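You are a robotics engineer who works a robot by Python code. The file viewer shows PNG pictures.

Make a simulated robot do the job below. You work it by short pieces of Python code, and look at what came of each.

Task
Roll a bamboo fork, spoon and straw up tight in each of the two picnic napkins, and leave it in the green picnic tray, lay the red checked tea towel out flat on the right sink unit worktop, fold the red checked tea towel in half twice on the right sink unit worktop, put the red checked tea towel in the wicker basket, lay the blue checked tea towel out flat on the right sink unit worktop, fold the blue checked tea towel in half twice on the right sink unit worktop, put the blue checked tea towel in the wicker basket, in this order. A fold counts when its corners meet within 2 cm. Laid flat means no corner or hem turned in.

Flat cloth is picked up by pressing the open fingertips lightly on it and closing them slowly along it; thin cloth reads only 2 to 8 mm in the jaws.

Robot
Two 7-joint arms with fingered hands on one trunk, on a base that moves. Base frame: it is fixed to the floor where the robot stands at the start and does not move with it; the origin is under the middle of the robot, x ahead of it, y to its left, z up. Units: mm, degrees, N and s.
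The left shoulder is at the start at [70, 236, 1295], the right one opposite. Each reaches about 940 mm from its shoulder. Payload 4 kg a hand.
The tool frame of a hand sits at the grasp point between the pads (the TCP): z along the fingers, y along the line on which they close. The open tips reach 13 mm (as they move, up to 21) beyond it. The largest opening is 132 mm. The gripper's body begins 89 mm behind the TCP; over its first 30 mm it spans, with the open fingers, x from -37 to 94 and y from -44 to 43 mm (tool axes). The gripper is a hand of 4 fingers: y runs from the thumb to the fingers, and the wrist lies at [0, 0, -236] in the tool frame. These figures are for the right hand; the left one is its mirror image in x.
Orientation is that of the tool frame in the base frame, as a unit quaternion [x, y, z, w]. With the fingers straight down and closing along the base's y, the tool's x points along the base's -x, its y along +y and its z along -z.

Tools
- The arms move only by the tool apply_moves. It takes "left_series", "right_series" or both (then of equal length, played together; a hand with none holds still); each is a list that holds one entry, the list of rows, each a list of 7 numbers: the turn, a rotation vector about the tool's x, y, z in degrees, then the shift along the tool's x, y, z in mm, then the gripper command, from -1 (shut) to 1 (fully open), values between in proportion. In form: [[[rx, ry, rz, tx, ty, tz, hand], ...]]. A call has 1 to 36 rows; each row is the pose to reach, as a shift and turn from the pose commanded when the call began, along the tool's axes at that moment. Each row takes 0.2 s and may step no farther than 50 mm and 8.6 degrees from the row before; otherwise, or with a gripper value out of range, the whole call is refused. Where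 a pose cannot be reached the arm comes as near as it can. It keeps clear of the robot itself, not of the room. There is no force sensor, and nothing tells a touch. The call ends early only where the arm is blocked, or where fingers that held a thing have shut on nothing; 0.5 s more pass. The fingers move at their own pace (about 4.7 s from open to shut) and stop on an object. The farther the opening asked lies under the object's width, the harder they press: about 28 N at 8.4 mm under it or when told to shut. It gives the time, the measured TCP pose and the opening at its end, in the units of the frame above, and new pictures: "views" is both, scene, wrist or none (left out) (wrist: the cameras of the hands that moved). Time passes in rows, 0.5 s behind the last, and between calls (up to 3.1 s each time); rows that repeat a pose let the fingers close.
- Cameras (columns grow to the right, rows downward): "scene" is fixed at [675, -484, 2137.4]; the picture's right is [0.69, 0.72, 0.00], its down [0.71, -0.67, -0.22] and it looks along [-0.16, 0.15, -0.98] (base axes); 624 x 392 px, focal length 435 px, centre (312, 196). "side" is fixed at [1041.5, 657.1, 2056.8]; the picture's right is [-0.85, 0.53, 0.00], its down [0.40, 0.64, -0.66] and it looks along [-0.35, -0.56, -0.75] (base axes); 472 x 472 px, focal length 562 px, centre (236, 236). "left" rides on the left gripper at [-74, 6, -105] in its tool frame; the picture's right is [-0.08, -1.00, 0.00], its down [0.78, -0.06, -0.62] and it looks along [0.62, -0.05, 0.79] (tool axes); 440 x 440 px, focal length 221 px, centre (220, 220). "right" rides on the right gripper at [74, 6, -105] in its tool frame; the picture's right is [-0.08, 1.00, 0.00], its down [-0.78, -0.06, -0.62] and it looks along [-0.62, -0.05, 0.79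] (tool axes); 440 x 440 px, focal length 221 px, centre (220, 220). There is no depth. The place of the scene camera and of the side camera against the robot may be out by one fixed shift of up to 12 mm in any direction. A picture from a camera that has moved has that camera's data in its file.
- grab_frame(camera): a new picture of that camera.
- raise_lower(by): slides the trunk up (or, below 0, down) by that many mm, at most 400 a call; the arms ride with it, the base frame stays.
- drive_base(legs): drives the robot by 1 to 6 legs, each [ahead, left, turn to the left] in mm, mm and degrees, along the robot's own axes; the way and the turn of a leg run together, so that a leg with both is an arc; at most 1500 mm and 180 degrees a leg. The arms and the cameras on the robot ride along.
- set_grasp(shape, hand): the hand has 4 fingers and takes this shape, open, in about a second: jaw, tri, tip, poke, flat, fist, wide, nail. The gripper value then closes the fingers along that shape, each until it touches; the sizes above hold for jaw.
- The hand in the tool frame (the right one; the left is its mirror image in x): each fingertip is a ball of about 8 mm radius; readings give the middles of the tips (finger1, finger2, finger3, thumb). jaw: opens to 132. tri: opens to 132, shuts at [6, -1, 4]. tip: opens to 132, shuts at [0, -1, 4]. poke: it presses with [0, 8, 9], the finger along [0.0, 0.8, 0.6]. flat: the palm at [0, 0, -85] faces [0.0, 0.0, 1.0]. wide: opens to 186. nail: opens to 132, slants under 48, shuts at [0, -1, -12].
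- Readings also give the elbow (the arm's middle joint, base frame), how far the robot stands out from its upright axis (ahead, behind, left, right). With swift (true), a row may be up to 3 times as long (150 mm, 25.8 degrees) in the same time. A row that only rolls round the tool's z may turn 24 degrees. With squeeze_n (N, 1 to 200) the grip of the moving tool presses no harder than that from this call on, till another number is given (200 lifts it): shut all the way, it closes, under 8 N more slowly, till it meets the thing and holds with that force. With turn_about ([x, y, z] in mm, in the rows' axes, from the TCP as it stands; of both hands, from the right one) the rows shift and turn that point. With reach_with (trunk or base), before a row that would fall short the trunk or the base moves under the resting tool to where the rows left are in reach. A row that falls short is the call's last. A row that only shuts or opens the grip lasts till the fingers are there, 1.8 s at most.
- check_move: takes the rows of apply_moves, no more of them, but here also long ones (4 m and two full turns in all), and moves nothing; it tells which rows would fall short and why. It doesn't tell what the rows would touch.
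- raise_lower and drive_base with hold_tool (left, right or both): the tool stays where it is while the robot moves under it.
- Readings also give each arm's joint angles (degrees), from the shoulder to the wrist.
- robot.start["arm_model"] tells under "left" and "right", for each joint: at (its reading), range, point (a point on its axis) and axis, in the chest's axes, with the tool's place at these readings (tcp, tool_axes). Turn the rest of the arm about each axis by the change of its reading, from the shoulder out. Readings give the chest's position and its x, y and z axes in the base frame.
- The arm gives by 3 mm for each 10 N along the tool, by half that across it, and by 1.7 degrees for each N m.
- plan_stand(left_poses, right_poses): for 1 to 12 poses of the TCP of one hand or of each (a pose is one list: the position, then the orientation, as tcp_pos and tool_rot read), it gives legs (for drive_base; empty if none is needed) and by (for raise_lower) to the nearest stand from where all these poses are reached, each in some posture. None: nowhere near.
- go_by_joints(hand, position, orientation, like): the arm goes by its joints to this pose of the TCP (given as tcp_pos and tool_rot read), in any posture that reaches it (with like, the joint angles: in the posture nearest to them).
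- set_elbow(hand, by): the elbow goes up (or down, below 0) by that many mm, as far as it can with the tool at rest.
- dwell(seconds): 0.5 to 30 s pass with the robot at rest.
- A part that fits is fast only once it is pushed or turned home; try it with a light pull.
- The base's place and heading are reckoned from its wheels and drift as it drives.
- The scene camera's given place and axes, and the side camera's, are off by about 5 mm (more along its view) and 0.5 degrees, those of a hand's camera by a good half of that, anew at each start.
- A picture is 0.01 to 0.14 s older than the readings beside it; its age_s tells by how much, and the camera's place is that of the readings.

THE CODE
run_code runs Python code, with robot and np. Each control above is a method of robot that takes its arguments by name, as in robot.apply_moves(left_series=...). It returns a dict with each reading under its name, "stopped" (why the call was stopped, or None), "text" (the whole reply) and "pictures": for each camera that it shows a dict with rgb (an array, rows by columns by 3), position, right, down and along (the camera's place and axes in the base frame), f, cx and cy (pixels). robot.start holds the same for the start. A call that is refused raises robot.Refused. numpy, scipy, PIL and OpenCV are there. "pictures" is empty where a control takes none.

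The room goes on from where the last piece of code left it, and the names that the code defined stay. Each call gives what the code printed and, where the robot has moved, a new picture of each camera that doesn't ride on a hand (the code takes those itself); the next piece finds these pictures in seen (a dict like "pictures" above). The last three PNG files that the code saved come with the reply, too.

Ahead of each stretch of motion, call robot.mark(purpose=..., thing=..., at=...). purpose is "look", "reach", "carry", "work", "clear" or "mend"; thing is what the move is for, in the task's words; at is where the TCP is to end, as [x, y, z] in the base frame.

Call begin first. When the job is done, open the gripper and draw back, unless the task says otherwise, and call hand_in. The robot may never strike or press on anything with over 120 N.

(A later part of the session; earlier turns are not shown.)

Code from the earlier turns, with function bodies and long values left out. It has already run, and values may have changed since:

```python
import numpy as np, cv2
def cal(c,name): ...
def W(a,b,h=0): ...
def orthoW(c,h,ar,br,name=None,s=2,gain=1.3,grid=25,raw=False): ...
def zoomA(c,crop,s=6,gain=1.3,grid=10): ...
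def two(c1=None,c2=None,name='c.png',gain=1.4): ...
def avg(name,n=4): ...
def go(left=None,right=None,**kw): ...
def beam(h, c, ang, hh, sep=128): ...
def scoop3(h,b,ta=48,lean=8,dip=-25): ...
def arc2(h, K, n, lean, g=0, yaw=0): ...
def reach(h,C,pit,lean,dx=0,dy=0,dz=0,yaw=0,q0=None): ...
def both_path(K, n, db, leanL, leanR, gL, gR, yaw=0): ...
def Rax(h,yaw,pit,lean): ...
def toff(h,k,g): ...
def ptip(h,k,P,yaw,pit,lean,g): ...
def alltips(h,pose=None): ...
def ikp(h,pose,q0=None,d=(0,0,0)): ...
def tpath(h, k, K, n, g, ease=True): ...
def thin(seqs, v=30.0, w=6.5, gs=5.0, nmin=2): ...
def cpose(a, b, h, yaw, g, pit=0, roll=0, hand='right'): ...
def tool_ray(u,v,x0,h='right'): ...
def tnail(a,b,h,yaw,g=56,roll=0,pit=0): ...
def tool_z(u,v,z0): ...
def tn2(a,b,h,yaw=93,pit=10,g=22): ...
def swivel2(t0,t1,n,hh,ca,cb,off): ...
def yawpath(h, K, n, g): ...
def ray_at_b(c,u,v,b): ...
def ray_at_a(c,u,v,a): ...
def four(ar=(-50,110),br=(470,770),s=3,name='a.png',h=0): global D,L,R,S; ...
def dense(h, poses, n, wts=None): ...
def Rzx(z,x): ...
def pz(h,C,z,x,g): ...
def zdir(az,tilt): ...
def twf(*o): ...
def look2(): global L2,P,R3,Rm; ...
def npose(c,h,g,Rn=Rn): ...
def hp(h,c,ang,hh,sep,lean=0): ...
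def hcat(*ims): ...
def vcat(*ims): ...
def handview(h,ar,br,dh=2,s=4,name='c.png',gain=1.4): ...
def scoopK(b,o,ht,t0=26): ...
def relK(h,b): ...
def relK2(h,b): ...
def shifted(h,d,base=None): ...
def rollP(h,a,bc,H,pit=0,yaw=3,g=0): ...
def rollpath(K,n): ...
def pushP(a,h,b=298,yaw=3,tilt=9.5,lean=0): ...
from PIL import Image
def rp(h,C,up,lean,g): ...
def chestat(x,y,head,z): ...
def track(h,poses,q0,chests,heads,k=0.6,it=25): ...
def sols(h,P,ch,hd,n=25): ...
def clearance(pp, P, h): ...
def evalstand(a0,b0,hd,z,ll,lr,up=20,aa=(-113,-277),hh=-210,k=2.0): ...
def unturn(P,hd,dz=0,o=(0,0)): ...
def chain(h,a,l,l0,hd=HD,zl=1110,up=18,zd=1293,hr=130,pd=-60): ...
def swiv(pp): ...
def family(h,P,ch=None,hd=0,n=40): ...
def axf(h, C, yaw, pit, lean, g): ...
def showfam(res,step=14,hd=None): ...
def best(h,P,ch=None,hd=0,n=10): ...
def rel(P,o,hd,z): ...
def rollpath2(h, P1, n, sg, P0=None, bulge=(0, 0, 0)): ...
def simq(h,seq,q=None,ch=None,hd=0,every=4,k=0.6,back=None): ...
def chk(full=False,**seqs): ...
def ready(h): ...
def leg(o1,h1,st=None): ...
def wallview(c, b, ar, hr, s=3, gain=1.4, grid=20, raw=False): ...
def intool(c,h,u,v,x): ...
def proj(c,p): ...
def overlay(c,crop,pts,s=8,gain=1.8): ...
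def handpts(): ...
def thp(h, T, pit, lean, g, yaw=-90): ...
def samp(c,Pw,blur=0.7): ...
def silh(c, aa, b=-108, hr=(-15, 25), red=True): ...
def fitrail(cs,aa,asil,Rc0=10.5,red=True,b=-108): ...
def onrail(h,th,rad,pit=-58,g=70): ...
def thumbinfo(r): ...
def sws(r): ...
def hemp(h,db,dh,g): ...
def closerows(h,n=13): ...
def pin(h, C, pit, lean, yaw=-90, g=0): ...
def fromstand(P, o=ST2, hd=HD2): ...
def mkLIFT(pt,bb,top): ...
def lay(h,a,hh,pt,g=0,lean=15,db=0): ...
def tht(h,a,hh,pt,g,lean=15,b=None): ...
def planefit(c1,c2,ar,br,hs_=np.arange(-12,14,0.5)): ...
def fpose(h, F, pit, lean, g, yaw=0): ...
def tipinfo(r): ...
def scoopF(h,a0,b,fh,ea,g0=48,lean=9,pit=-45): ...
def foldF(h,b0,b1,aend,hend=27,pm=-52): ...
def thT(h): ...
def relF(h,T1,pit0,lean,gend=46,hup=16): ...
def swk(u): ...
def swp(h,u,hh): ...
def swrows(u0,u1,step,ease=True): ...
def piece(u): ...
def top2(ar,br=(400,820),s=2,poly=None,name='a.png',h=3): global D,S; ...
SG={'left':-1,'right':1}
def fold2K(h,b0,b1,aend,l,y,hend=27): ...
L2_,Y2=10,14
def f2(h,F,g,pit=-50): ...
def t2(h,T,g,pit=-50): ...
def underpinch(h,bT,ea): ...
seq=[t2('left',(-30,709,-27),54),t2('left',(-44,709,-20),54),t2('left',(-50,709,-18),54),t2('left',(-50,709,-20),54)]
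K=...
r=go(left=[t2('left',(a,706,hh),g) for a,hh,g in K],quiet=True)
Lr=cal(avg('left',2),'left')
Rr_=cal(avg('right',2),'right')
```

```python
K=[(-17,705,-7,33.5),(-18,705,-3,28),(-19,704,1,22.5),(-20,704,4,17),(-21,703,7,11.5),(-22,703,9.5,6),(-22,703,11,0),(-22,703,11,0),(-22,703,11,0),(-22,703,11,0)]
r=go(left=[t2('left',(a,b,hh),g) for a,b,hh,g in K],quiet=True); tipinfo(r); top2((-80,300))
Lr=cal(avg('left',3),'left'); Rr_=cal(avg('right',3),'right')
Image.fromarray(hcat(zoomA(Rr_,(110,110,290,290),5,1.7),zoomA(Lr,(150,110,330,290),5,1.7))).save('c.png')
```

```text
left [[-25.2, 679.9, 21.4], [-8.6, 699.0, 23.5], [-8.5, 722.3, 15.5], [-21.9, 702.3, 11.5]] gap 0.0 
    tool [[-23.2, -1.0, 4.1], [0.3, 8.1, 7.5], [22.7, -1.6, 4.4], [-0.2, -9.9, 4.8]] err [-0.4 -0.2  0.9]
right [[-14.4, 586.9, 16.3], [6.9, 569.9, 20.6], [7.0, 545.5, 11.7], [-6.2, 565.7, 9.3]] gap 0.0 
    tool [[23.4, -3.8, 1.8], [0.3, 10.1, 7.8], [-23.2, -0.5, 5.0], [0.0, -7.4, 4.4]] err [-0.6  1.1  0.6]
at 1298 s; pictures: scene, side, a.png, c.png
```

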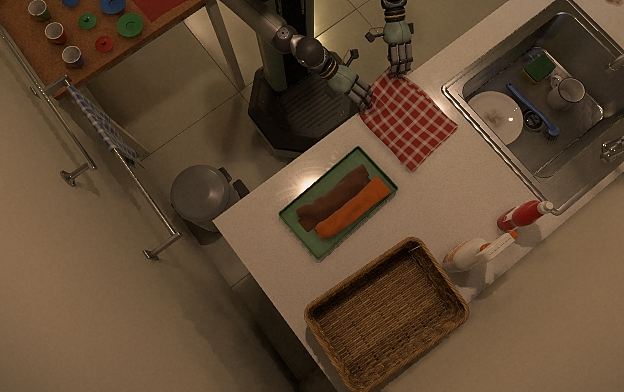

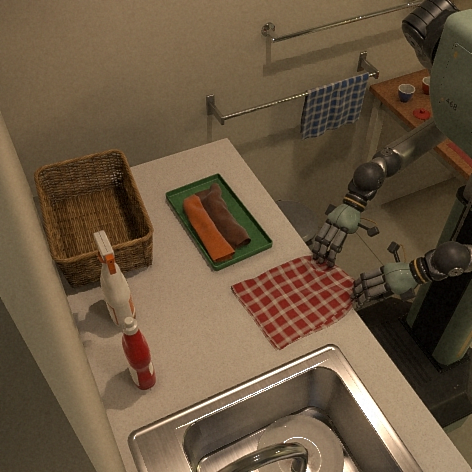

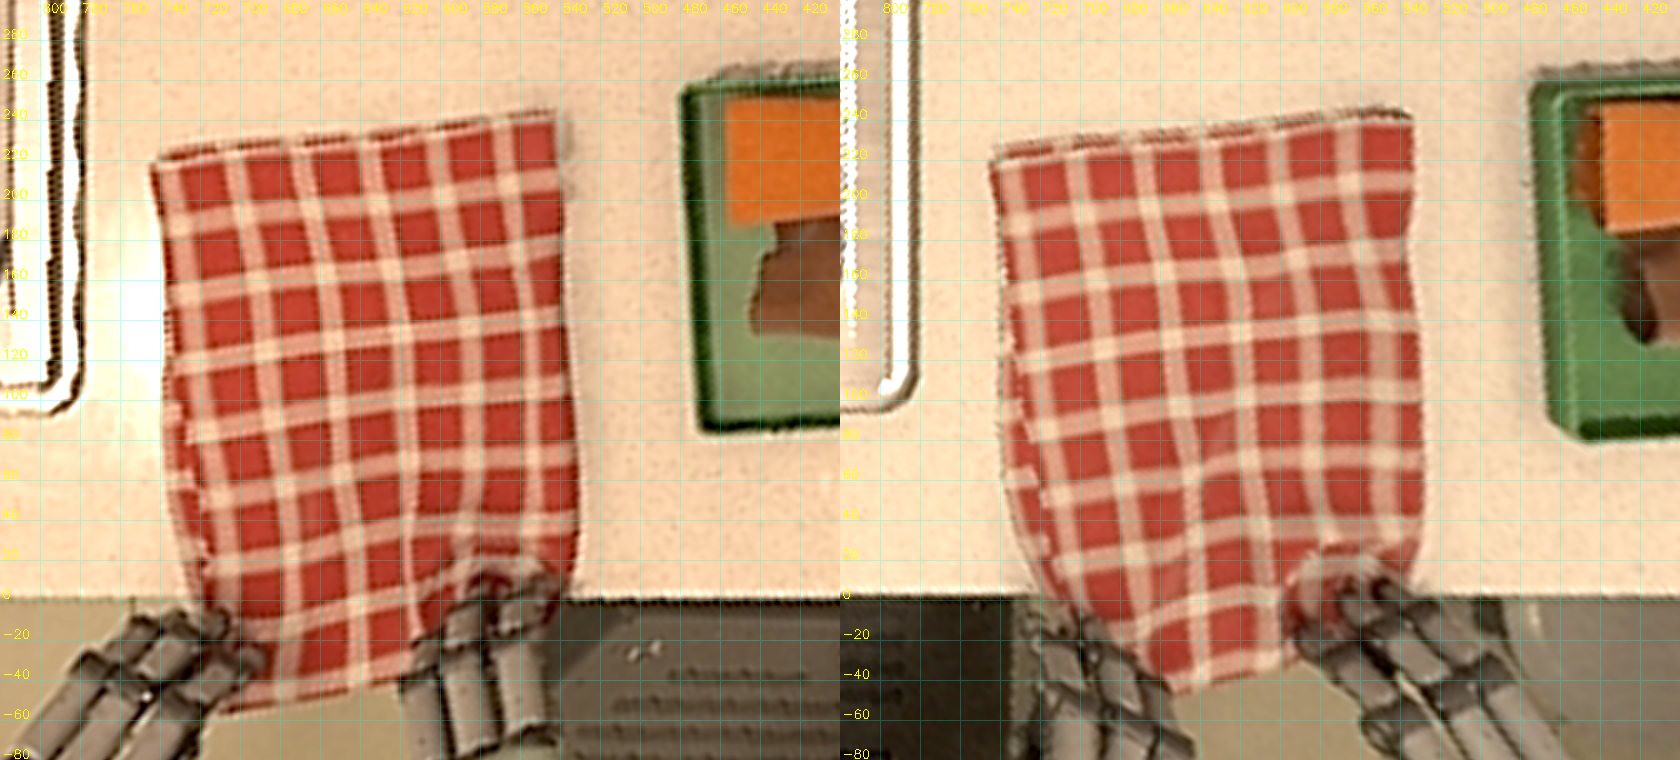

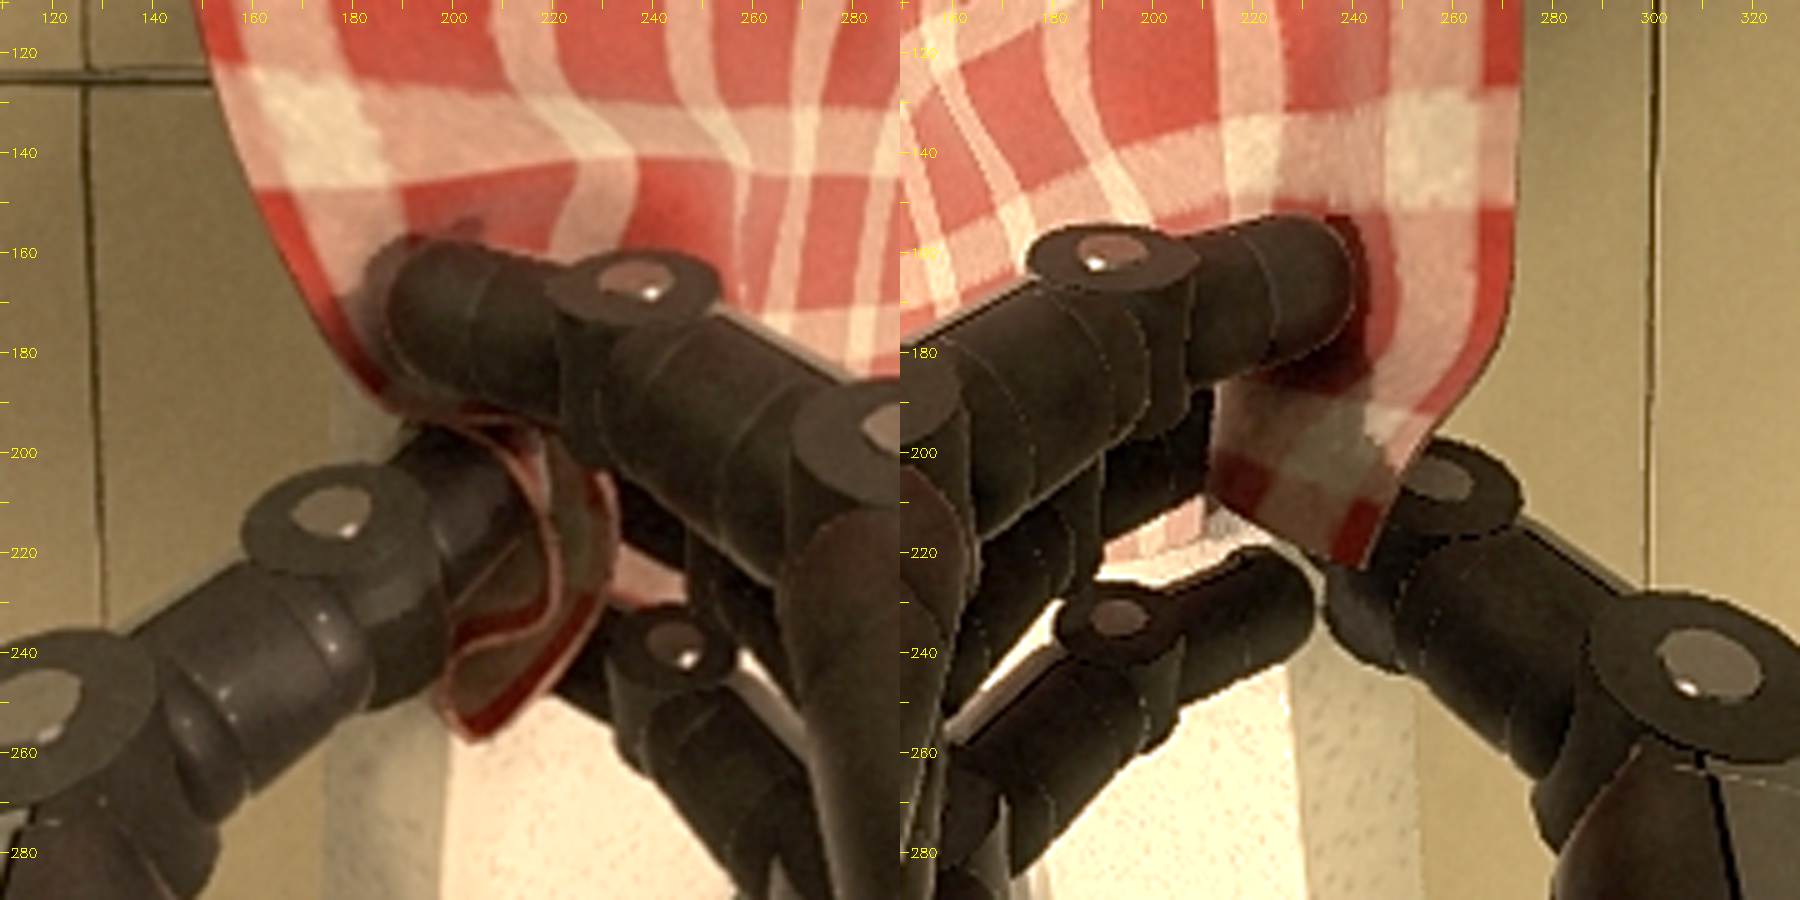

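```python
robot.mark(purpose='work',thing='red checked tea towel',at=[float(x) for x in W(188,652,25).round()])
def p2(h,a,b,hh,pt,y=Y2,l=L2_): return axf(h,(a,b,hh+2),SG[h]*y,pt,l,0)
s={'left':dense('left',[p2('left',-8,704,36,-51),p2('left',14,711,62,-53)],60),'right':dense('right',[p2('right',8,568,34,-51),p2('right',30,568,60,-53)],60)}
r=go(**thin(s,v=12,w=4),quiet=True); tipinfo(r); top2((-80,300))
Lr=cal(avg('left',3),'left'); Rr_=cal(avg('right',3),'right'); two(Rr_,Lr,gain=1.7)
```

```text
left [[3.5, 691.4, 65.0], [22.5, 709.4, 69.1], [19.5, 733.6, 58.9], [8.8, 712.0, 55.9]] gap 0.0 
    tool [[-22.4, -2.0, 2.9], [0.8, 9.7, 7.7], [23.1, -3.7, 2.9], [-0.5, -9.2, 4.7]] err [-0.4  0.3  0.5]
right [[21.2, 590.4, 67.8], [38.9, 572.3, 73.0], [36.7, 547.5, 62.5], [26.5, 568.3, 60.1]] gap 0.0 
    tool [[23.2, -1.2, 4.0], [0.5, 10.7, 7.2], [-22.7, -2.5, 2.8], [0.0, -7.4, 4.4]] err [ 0.3  1.2 -0.4]
at 1301 s; pictures: scene, side, a.png, c.png
```

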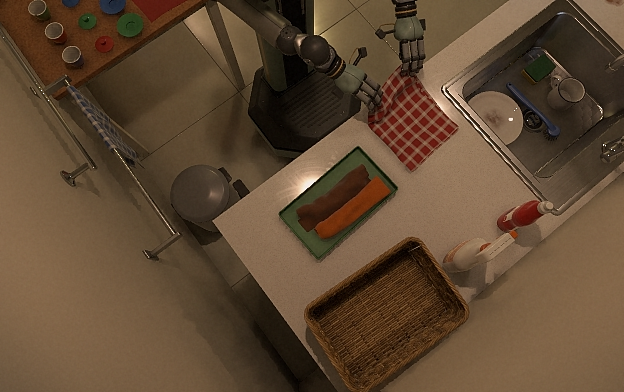

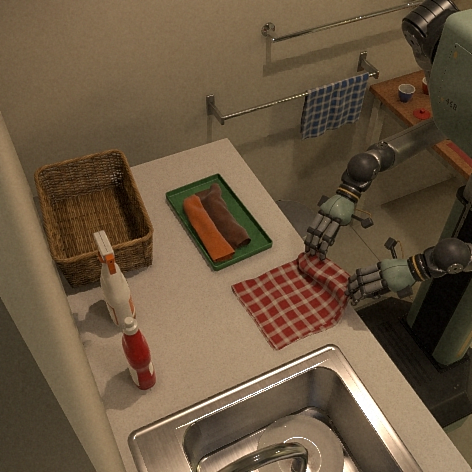

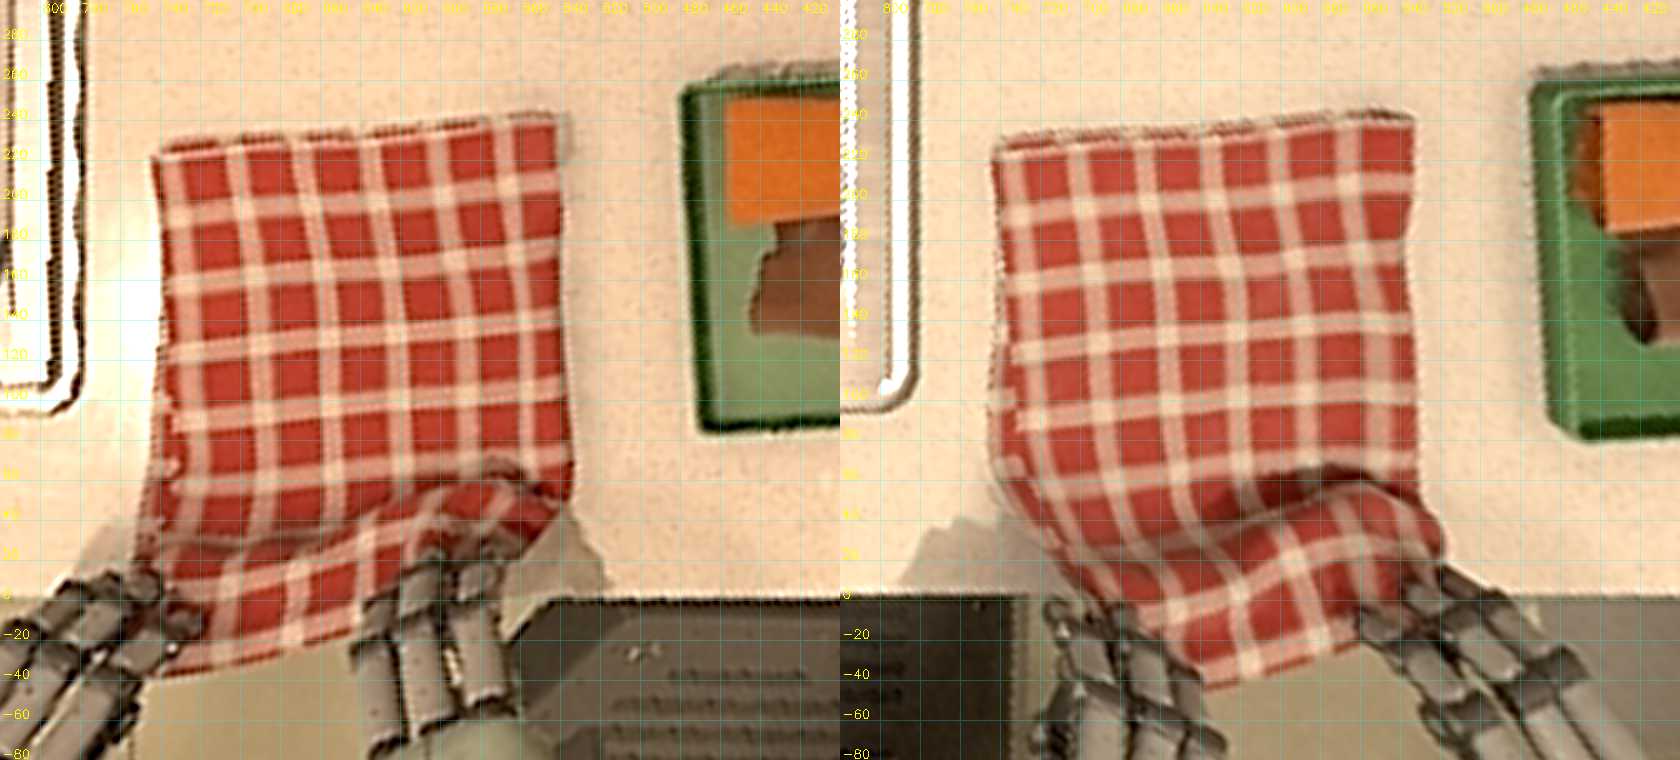

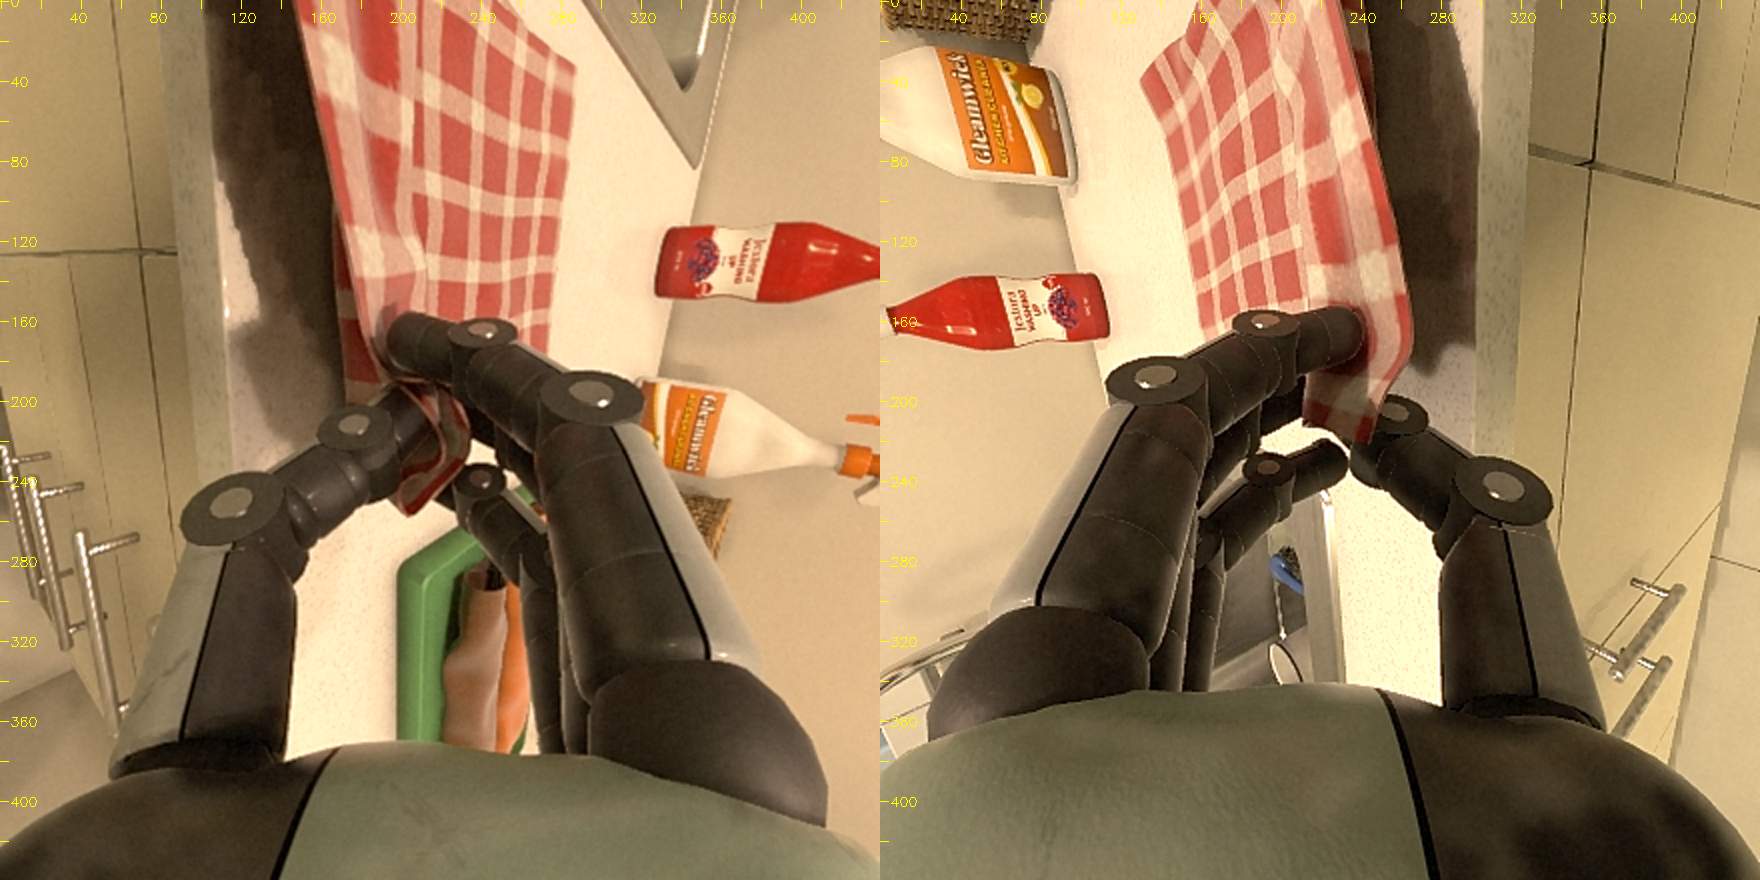

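```python
s={'left':dense('left',[p2('left',72,720,90,-54),p2('left',132,727,76,-48),p2('left',166,729,48,-42),p2('left',178,729,29,-39)],100),
   'right':dense('right',[p2('right',90,570,88,-54),p2('right',151,573,74,-48),p2('right',186,575,47,-42),p2('right',198,575,29,-39)],100)}
r=go(**thin(s,v=16,w=4),quiet=True); tipinfo(r); top2((40,300),(500,800),s=3)
Lr=cal(avg('left',3),'left'); Rr_=cal(avg('right',3),'right'); two(Rr_,Lr,gain=1.5)
Image.fromarray(hcat(orthoW(Lr,8,(80,280),(600,790),s=4.5,grid=10),orthoW(Rr_,10,(80,280),(510,700),s=4.5,grid=10))).save('b.png')
```

```text
left [[169.7, 707.0, 32.3], [189.3, 726.2, 34.0], [184.1, 750.9, 26.1], [172.9, 729.5, 24.6]] gap 0.0 
    tool [[-23.5, -2.6, 4.3], [0.8, 9.7, 7.7], [23.1, -3.7, 2.9], [-0.5, -9.2, 4.7]] err [ 1.1 -0.5  0.8]
right [[191.3, 599.2, 37.1], [210.1, 580.7, 39.5], [204.5, 554.4, 29.1], [195.1, 576.0, 30.2]] gap 0.0 
    tool [[23.8, -1.7, 4.4], [0.5, 10.7, 7.2], [-23.5, -4.9, 3.6], [0.0, -7.4, 4.4]] err [ 2.   2.2 -0.4]
at 1304 s; pictures: scene, side, a.png, c.png, b.png
```

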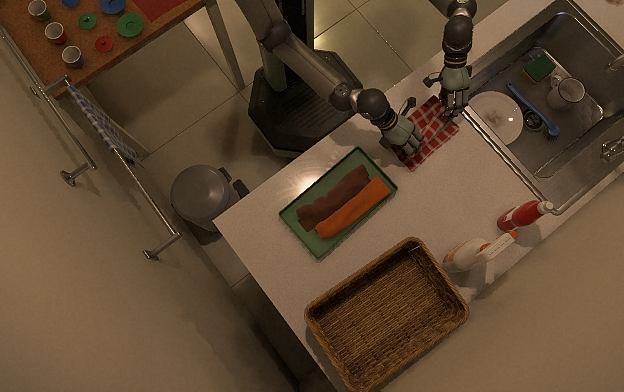

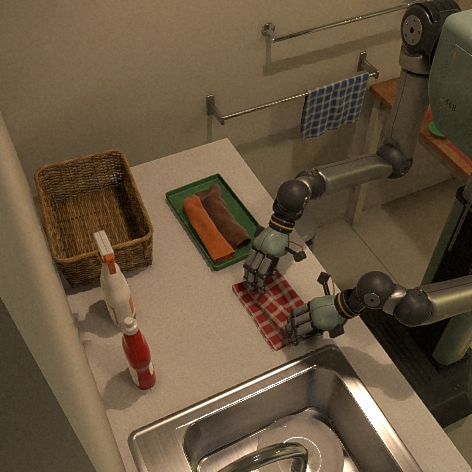

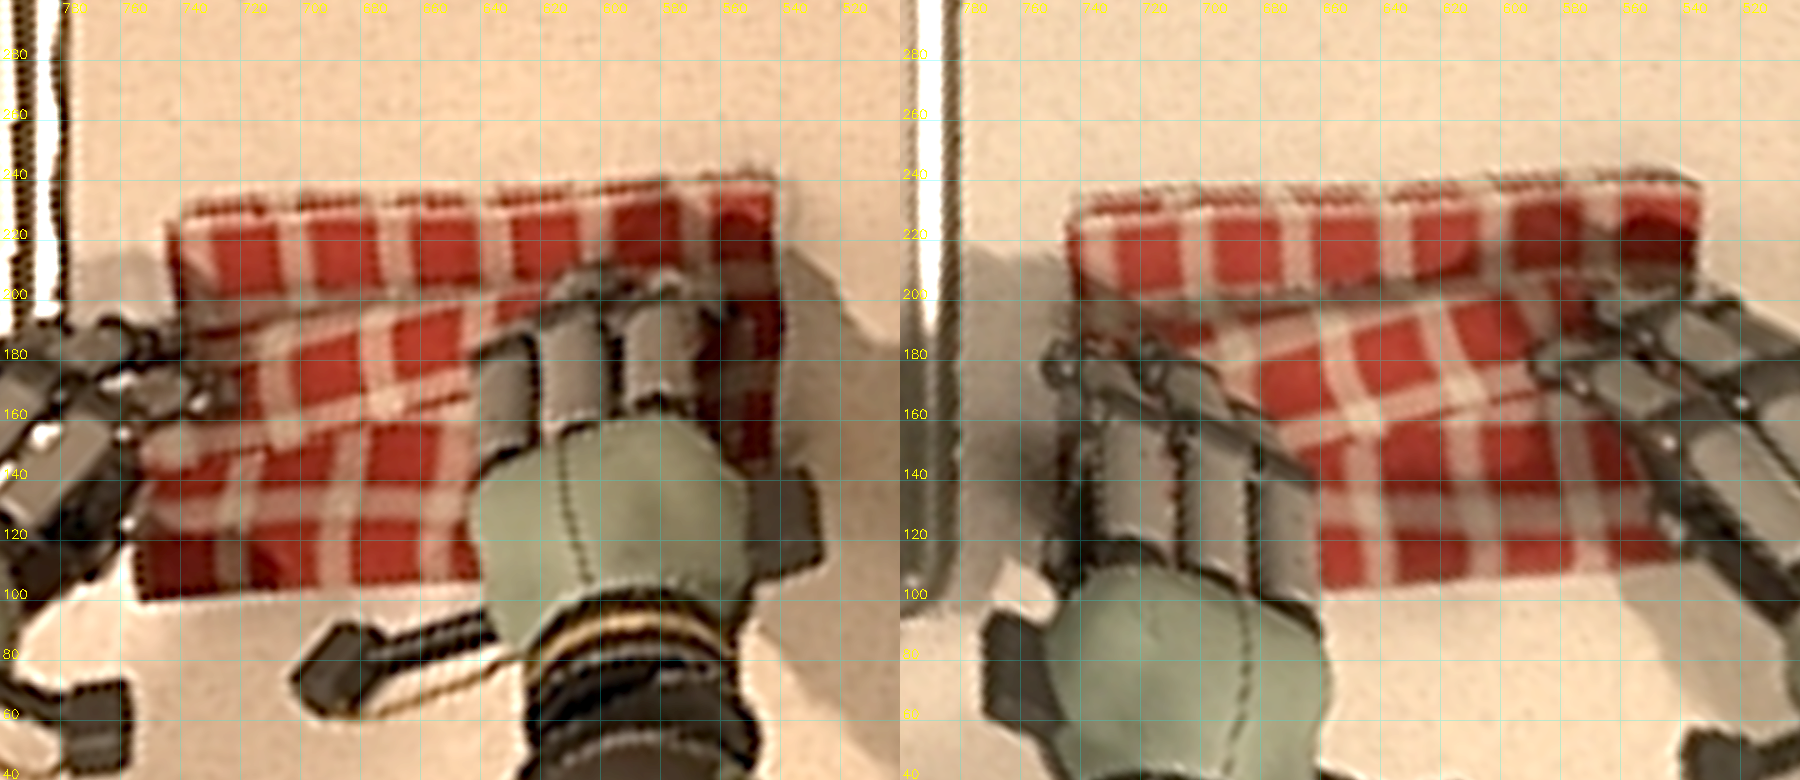

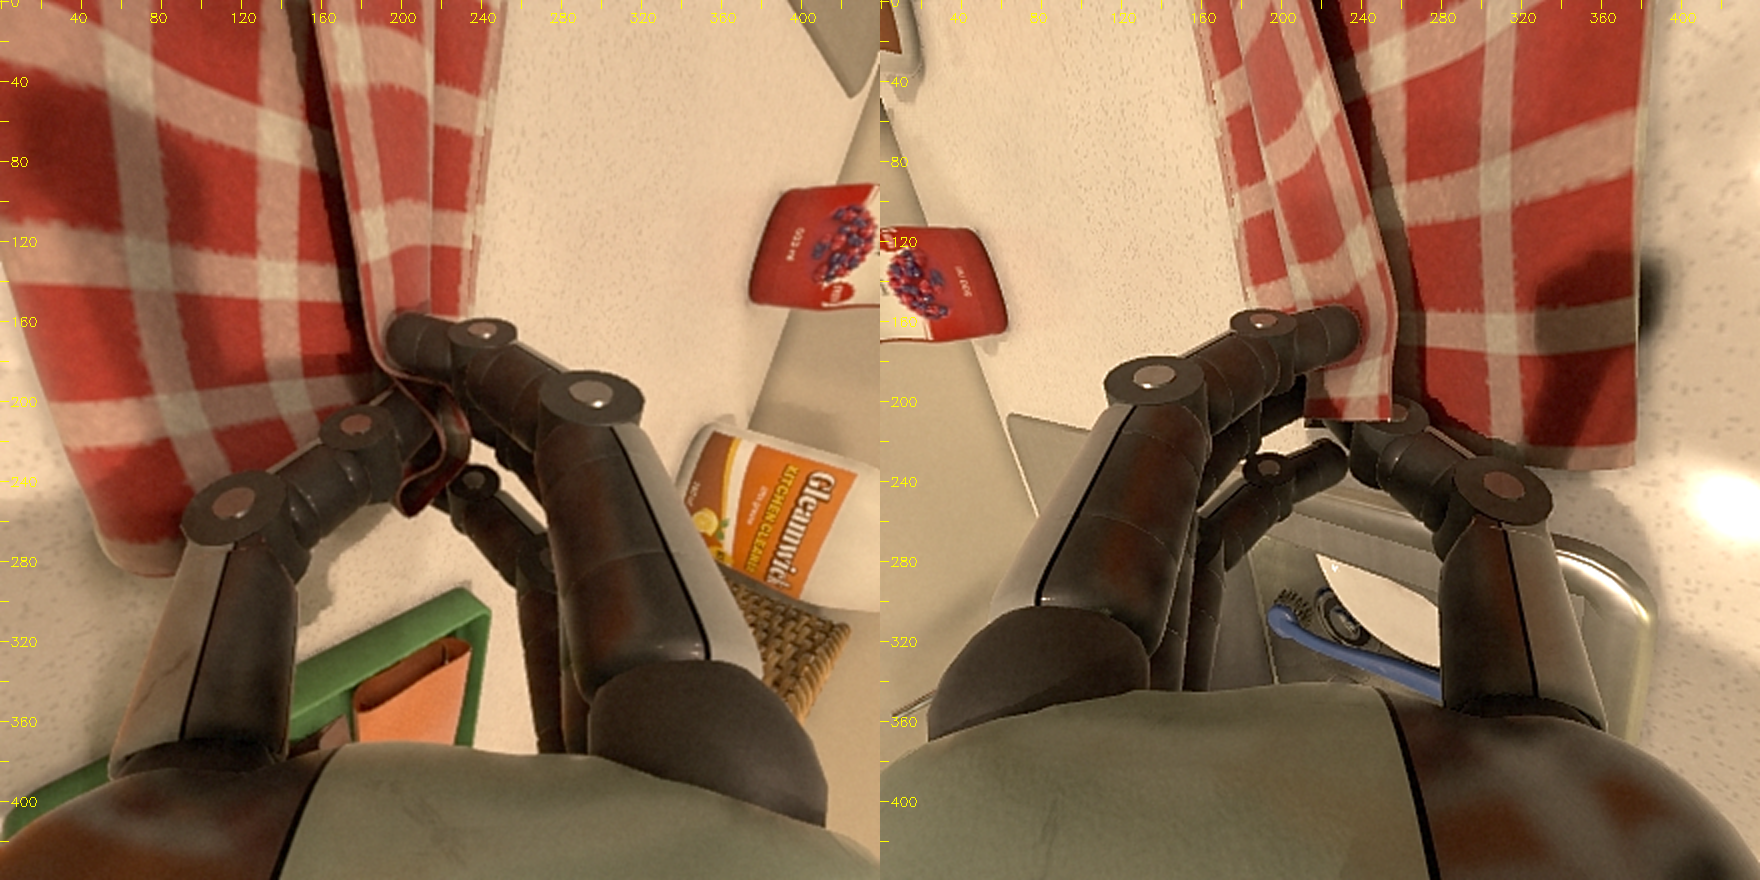

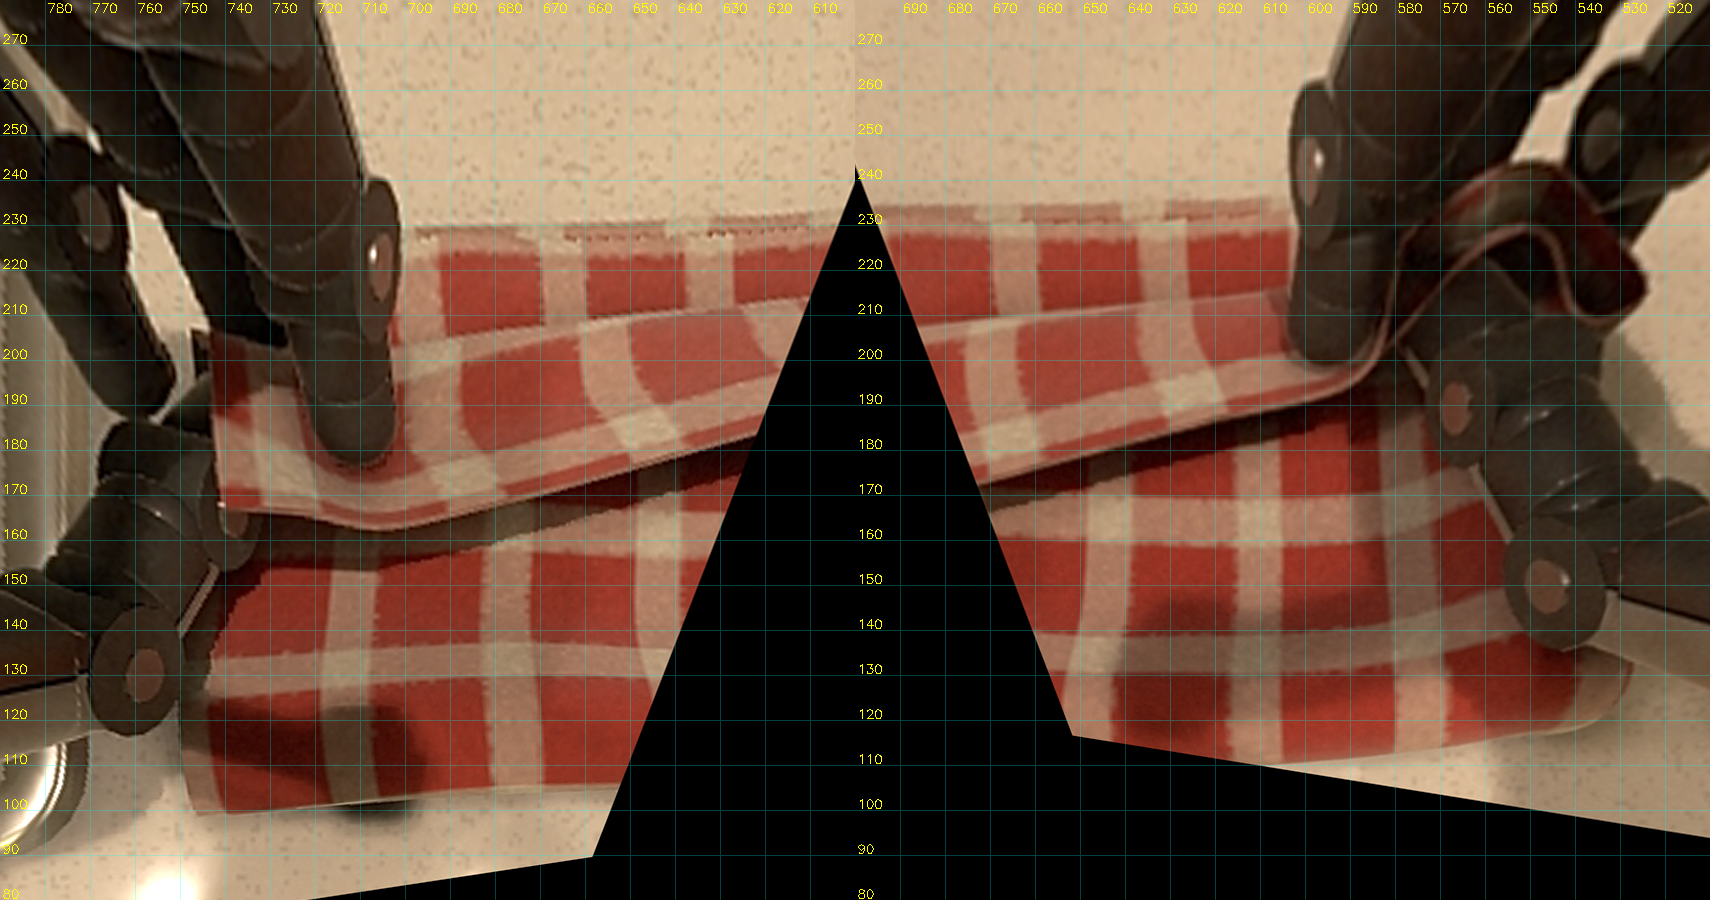

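```python
s={'left':dense('left',[p2('left',162,729,46,-41),p2('left',156,729,44,-41),p2('left',168,729,27,-39)],60),
   'right':dense('right',[p2('right',185,575,44,-41),p2('right',181,575,43,-41),p2('right',193,575,27,-39)],60)}
t={h:[s[h][i] for i in(9,19,29,39,49,59)] for h in s}
r=go(**t,quiet=True); tipinfo(r); top2((40,300),(500,800),s=3)
Lr=cal(avg('left',3),'left'); Rr_=cal(avg('right',3),'right')
Image.fromarray(hcat(orthoW(Lr,8,(80,280),(600,790),s=4.5,grid=10),orthoW(Rr_,10,(80,280),(510,700),s=4.5,grid=10))).save('b.png')
```

```text
left [[160.4, 707.1, 31.9], [178.8, 726.3, 31.9], [173.6, 751.1, 24.1], [162.4, 729.5, 22.5]] gap 0.0 
    tool [[-23.3, -0.7, 3.5], [0.8, 9.7, 7.7], [23.1, -3.7, 2.9], [-0.5, -9.2, 4.7]] err [ 0.7 -0.4  0.7]
right [[185.0, 599.4, 35.0], [203.9, 581.0, 37.4], [198.3, 554.7, 27.0], [188.8, 576.3, 28.1]] gap 0.0 
    tool [[23.8, -1.7, 4.4], [0.5, 10.7, 7.2], [-23.5, -4.9, 3.6], [0.0, -7.4, 4.4]] err [ 0.7  2.5 -0.5]
at 1305 s; pictures: scene, side, a.png, b.png
```

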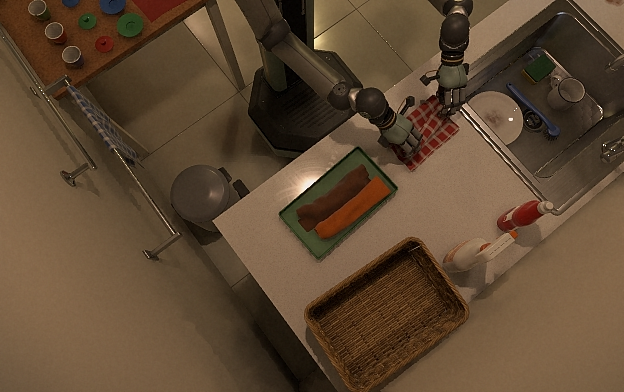

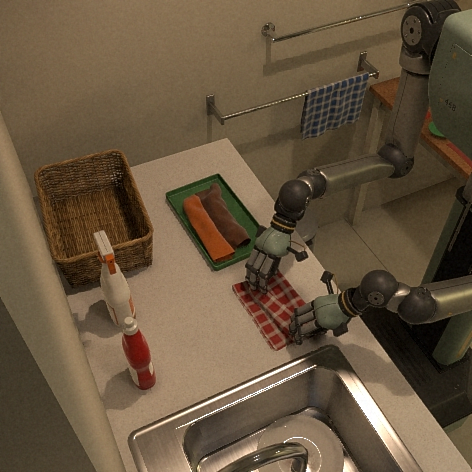

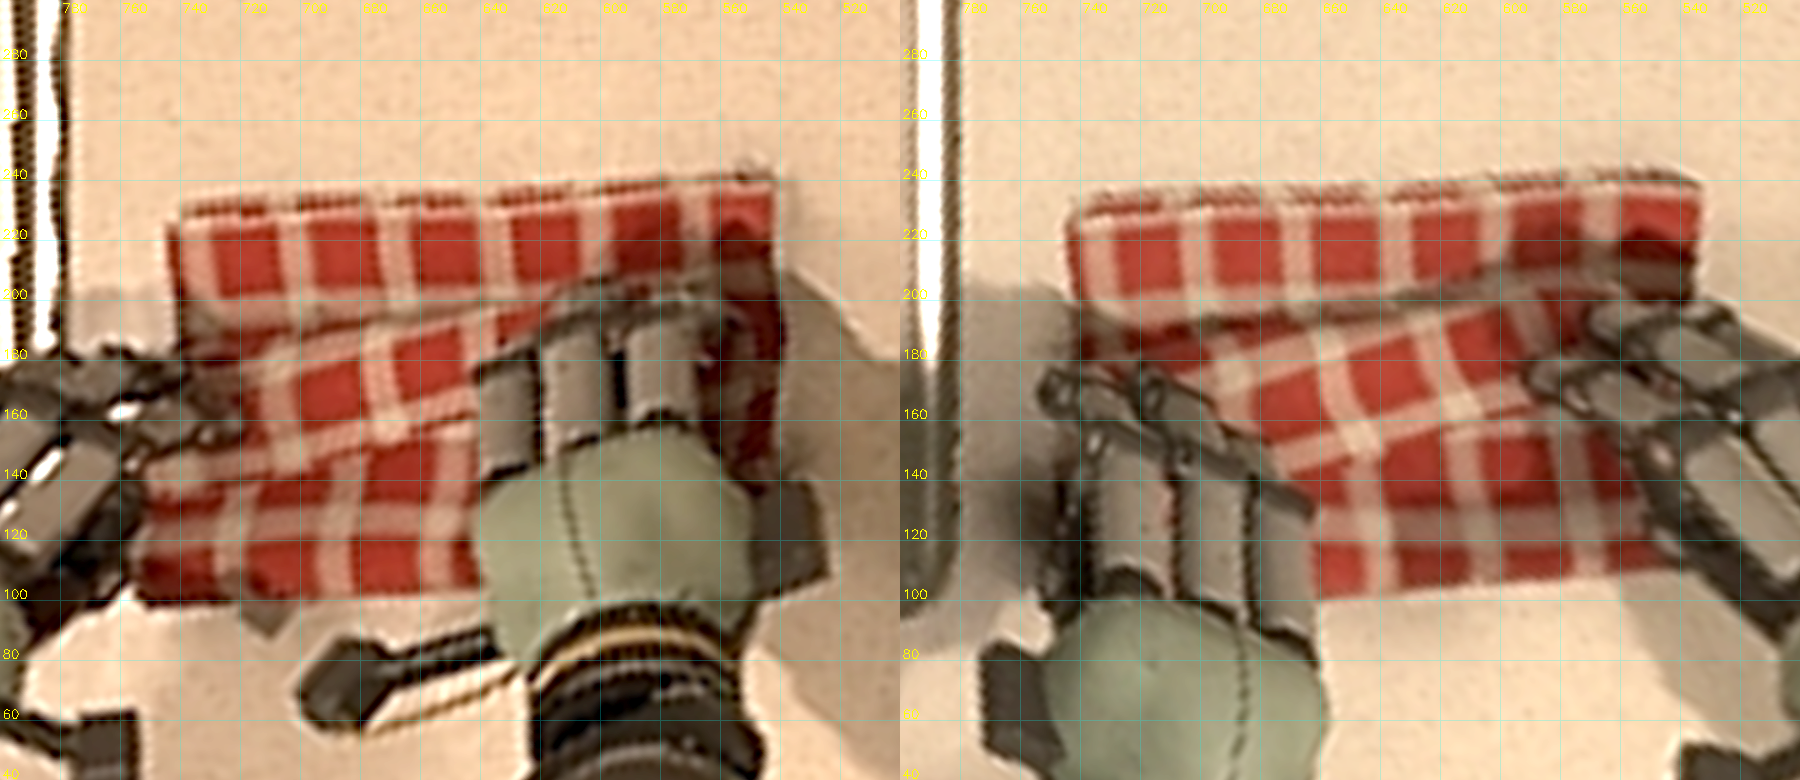

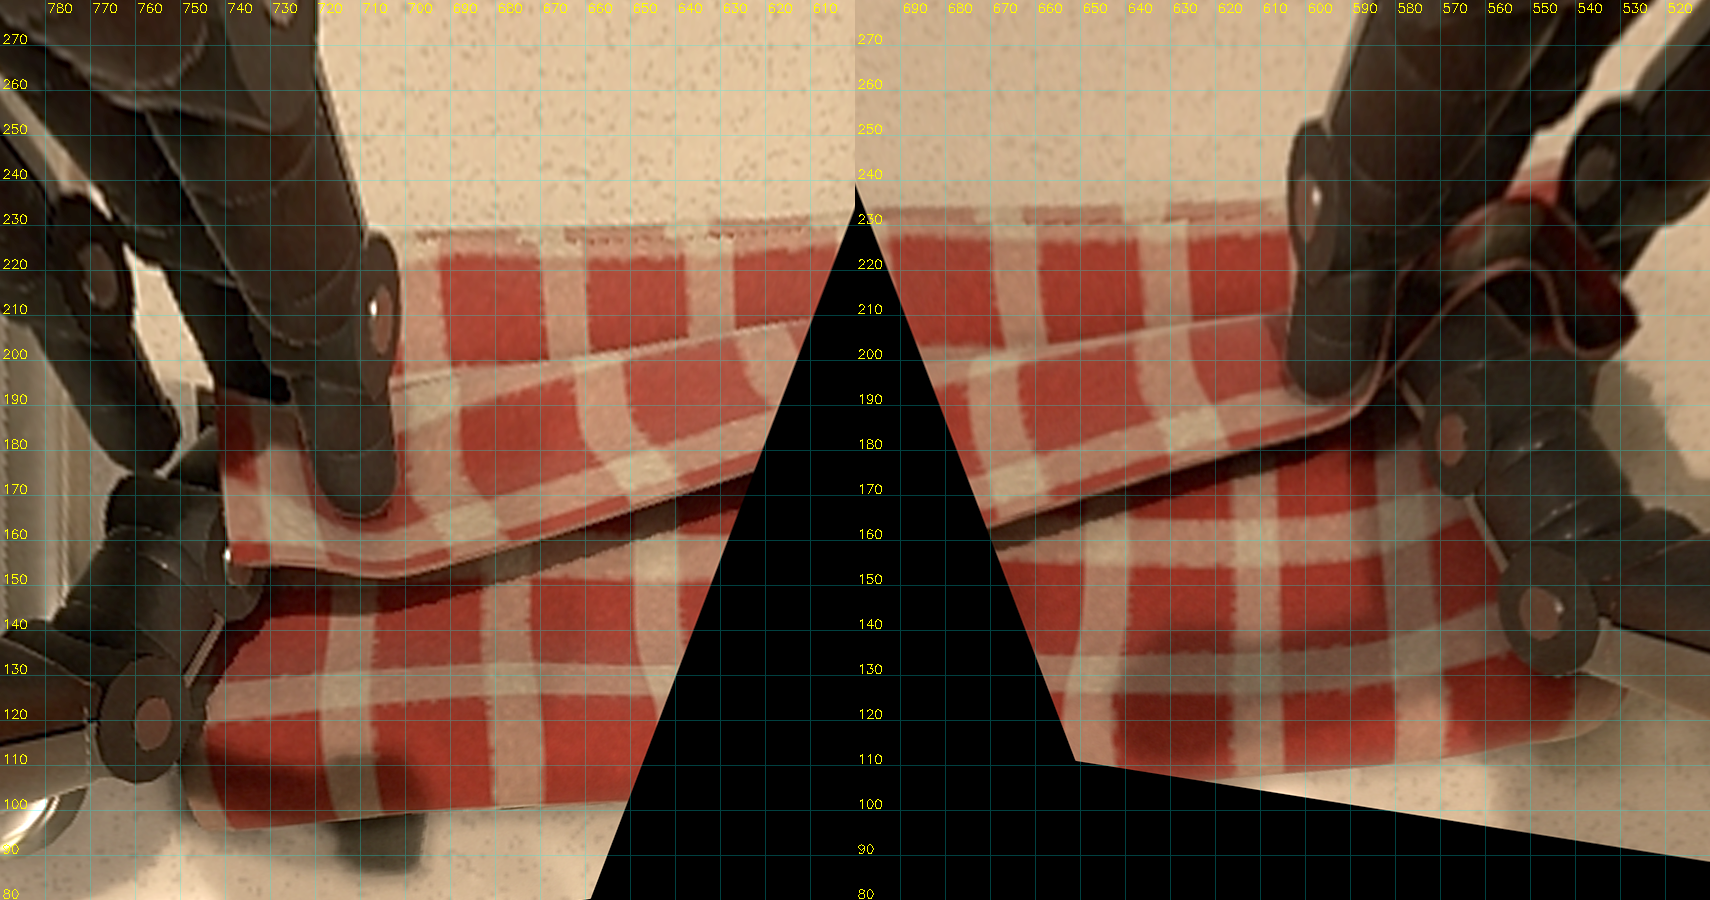

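```python
t={}
for h,dz in(('left',-2),('right',-5)):
    T0=thT(h); t[h]=[thp(h,T0+[3*f,0,dz*min(1,f*3)],-39+4*f,L2_,46*f,SG[h]*Y2) for f in np.linspace(0,1,10)[1:]]
r=go(**t,quiet=True); tipinfo(r); top2((40,300),(500,800),s=3)
Lr=cal(avg('left',3),'left'); Rr_=cal(avg('right',3),'right'); two(Rr_,Lr)
```

```text
left [[208.8, 695.6, 58.6], [215.7, 718.3, 55.7], [223.5, 739.3, 52.5], [164.5, 730.6, 20.2]] gap 45.8 
    tool [[-23.8, 31.5, 6.0], [0.1, 30.9, 4.9], [22.7, 31.2, 4.9], [-0.3, -32.6, 3.8]] err [0.5 0.2 0. ]
right [[233.6, 609.1, 60.3], [241.1, 588.1, 56.6], [248.6, 565.1, 54.5], [189.3, 573.7, 22.1]] gap 44.4 
    tool [[23.3, 30.7, 6.1], [0.7, 30.4, 6.5], [-23.5, 30.6, 5.1], [-0.3, -33.4, 3.9]] err [0.7 1.  0. ]
at 1308 s; pictures: scene, side, a.png, c.png
```

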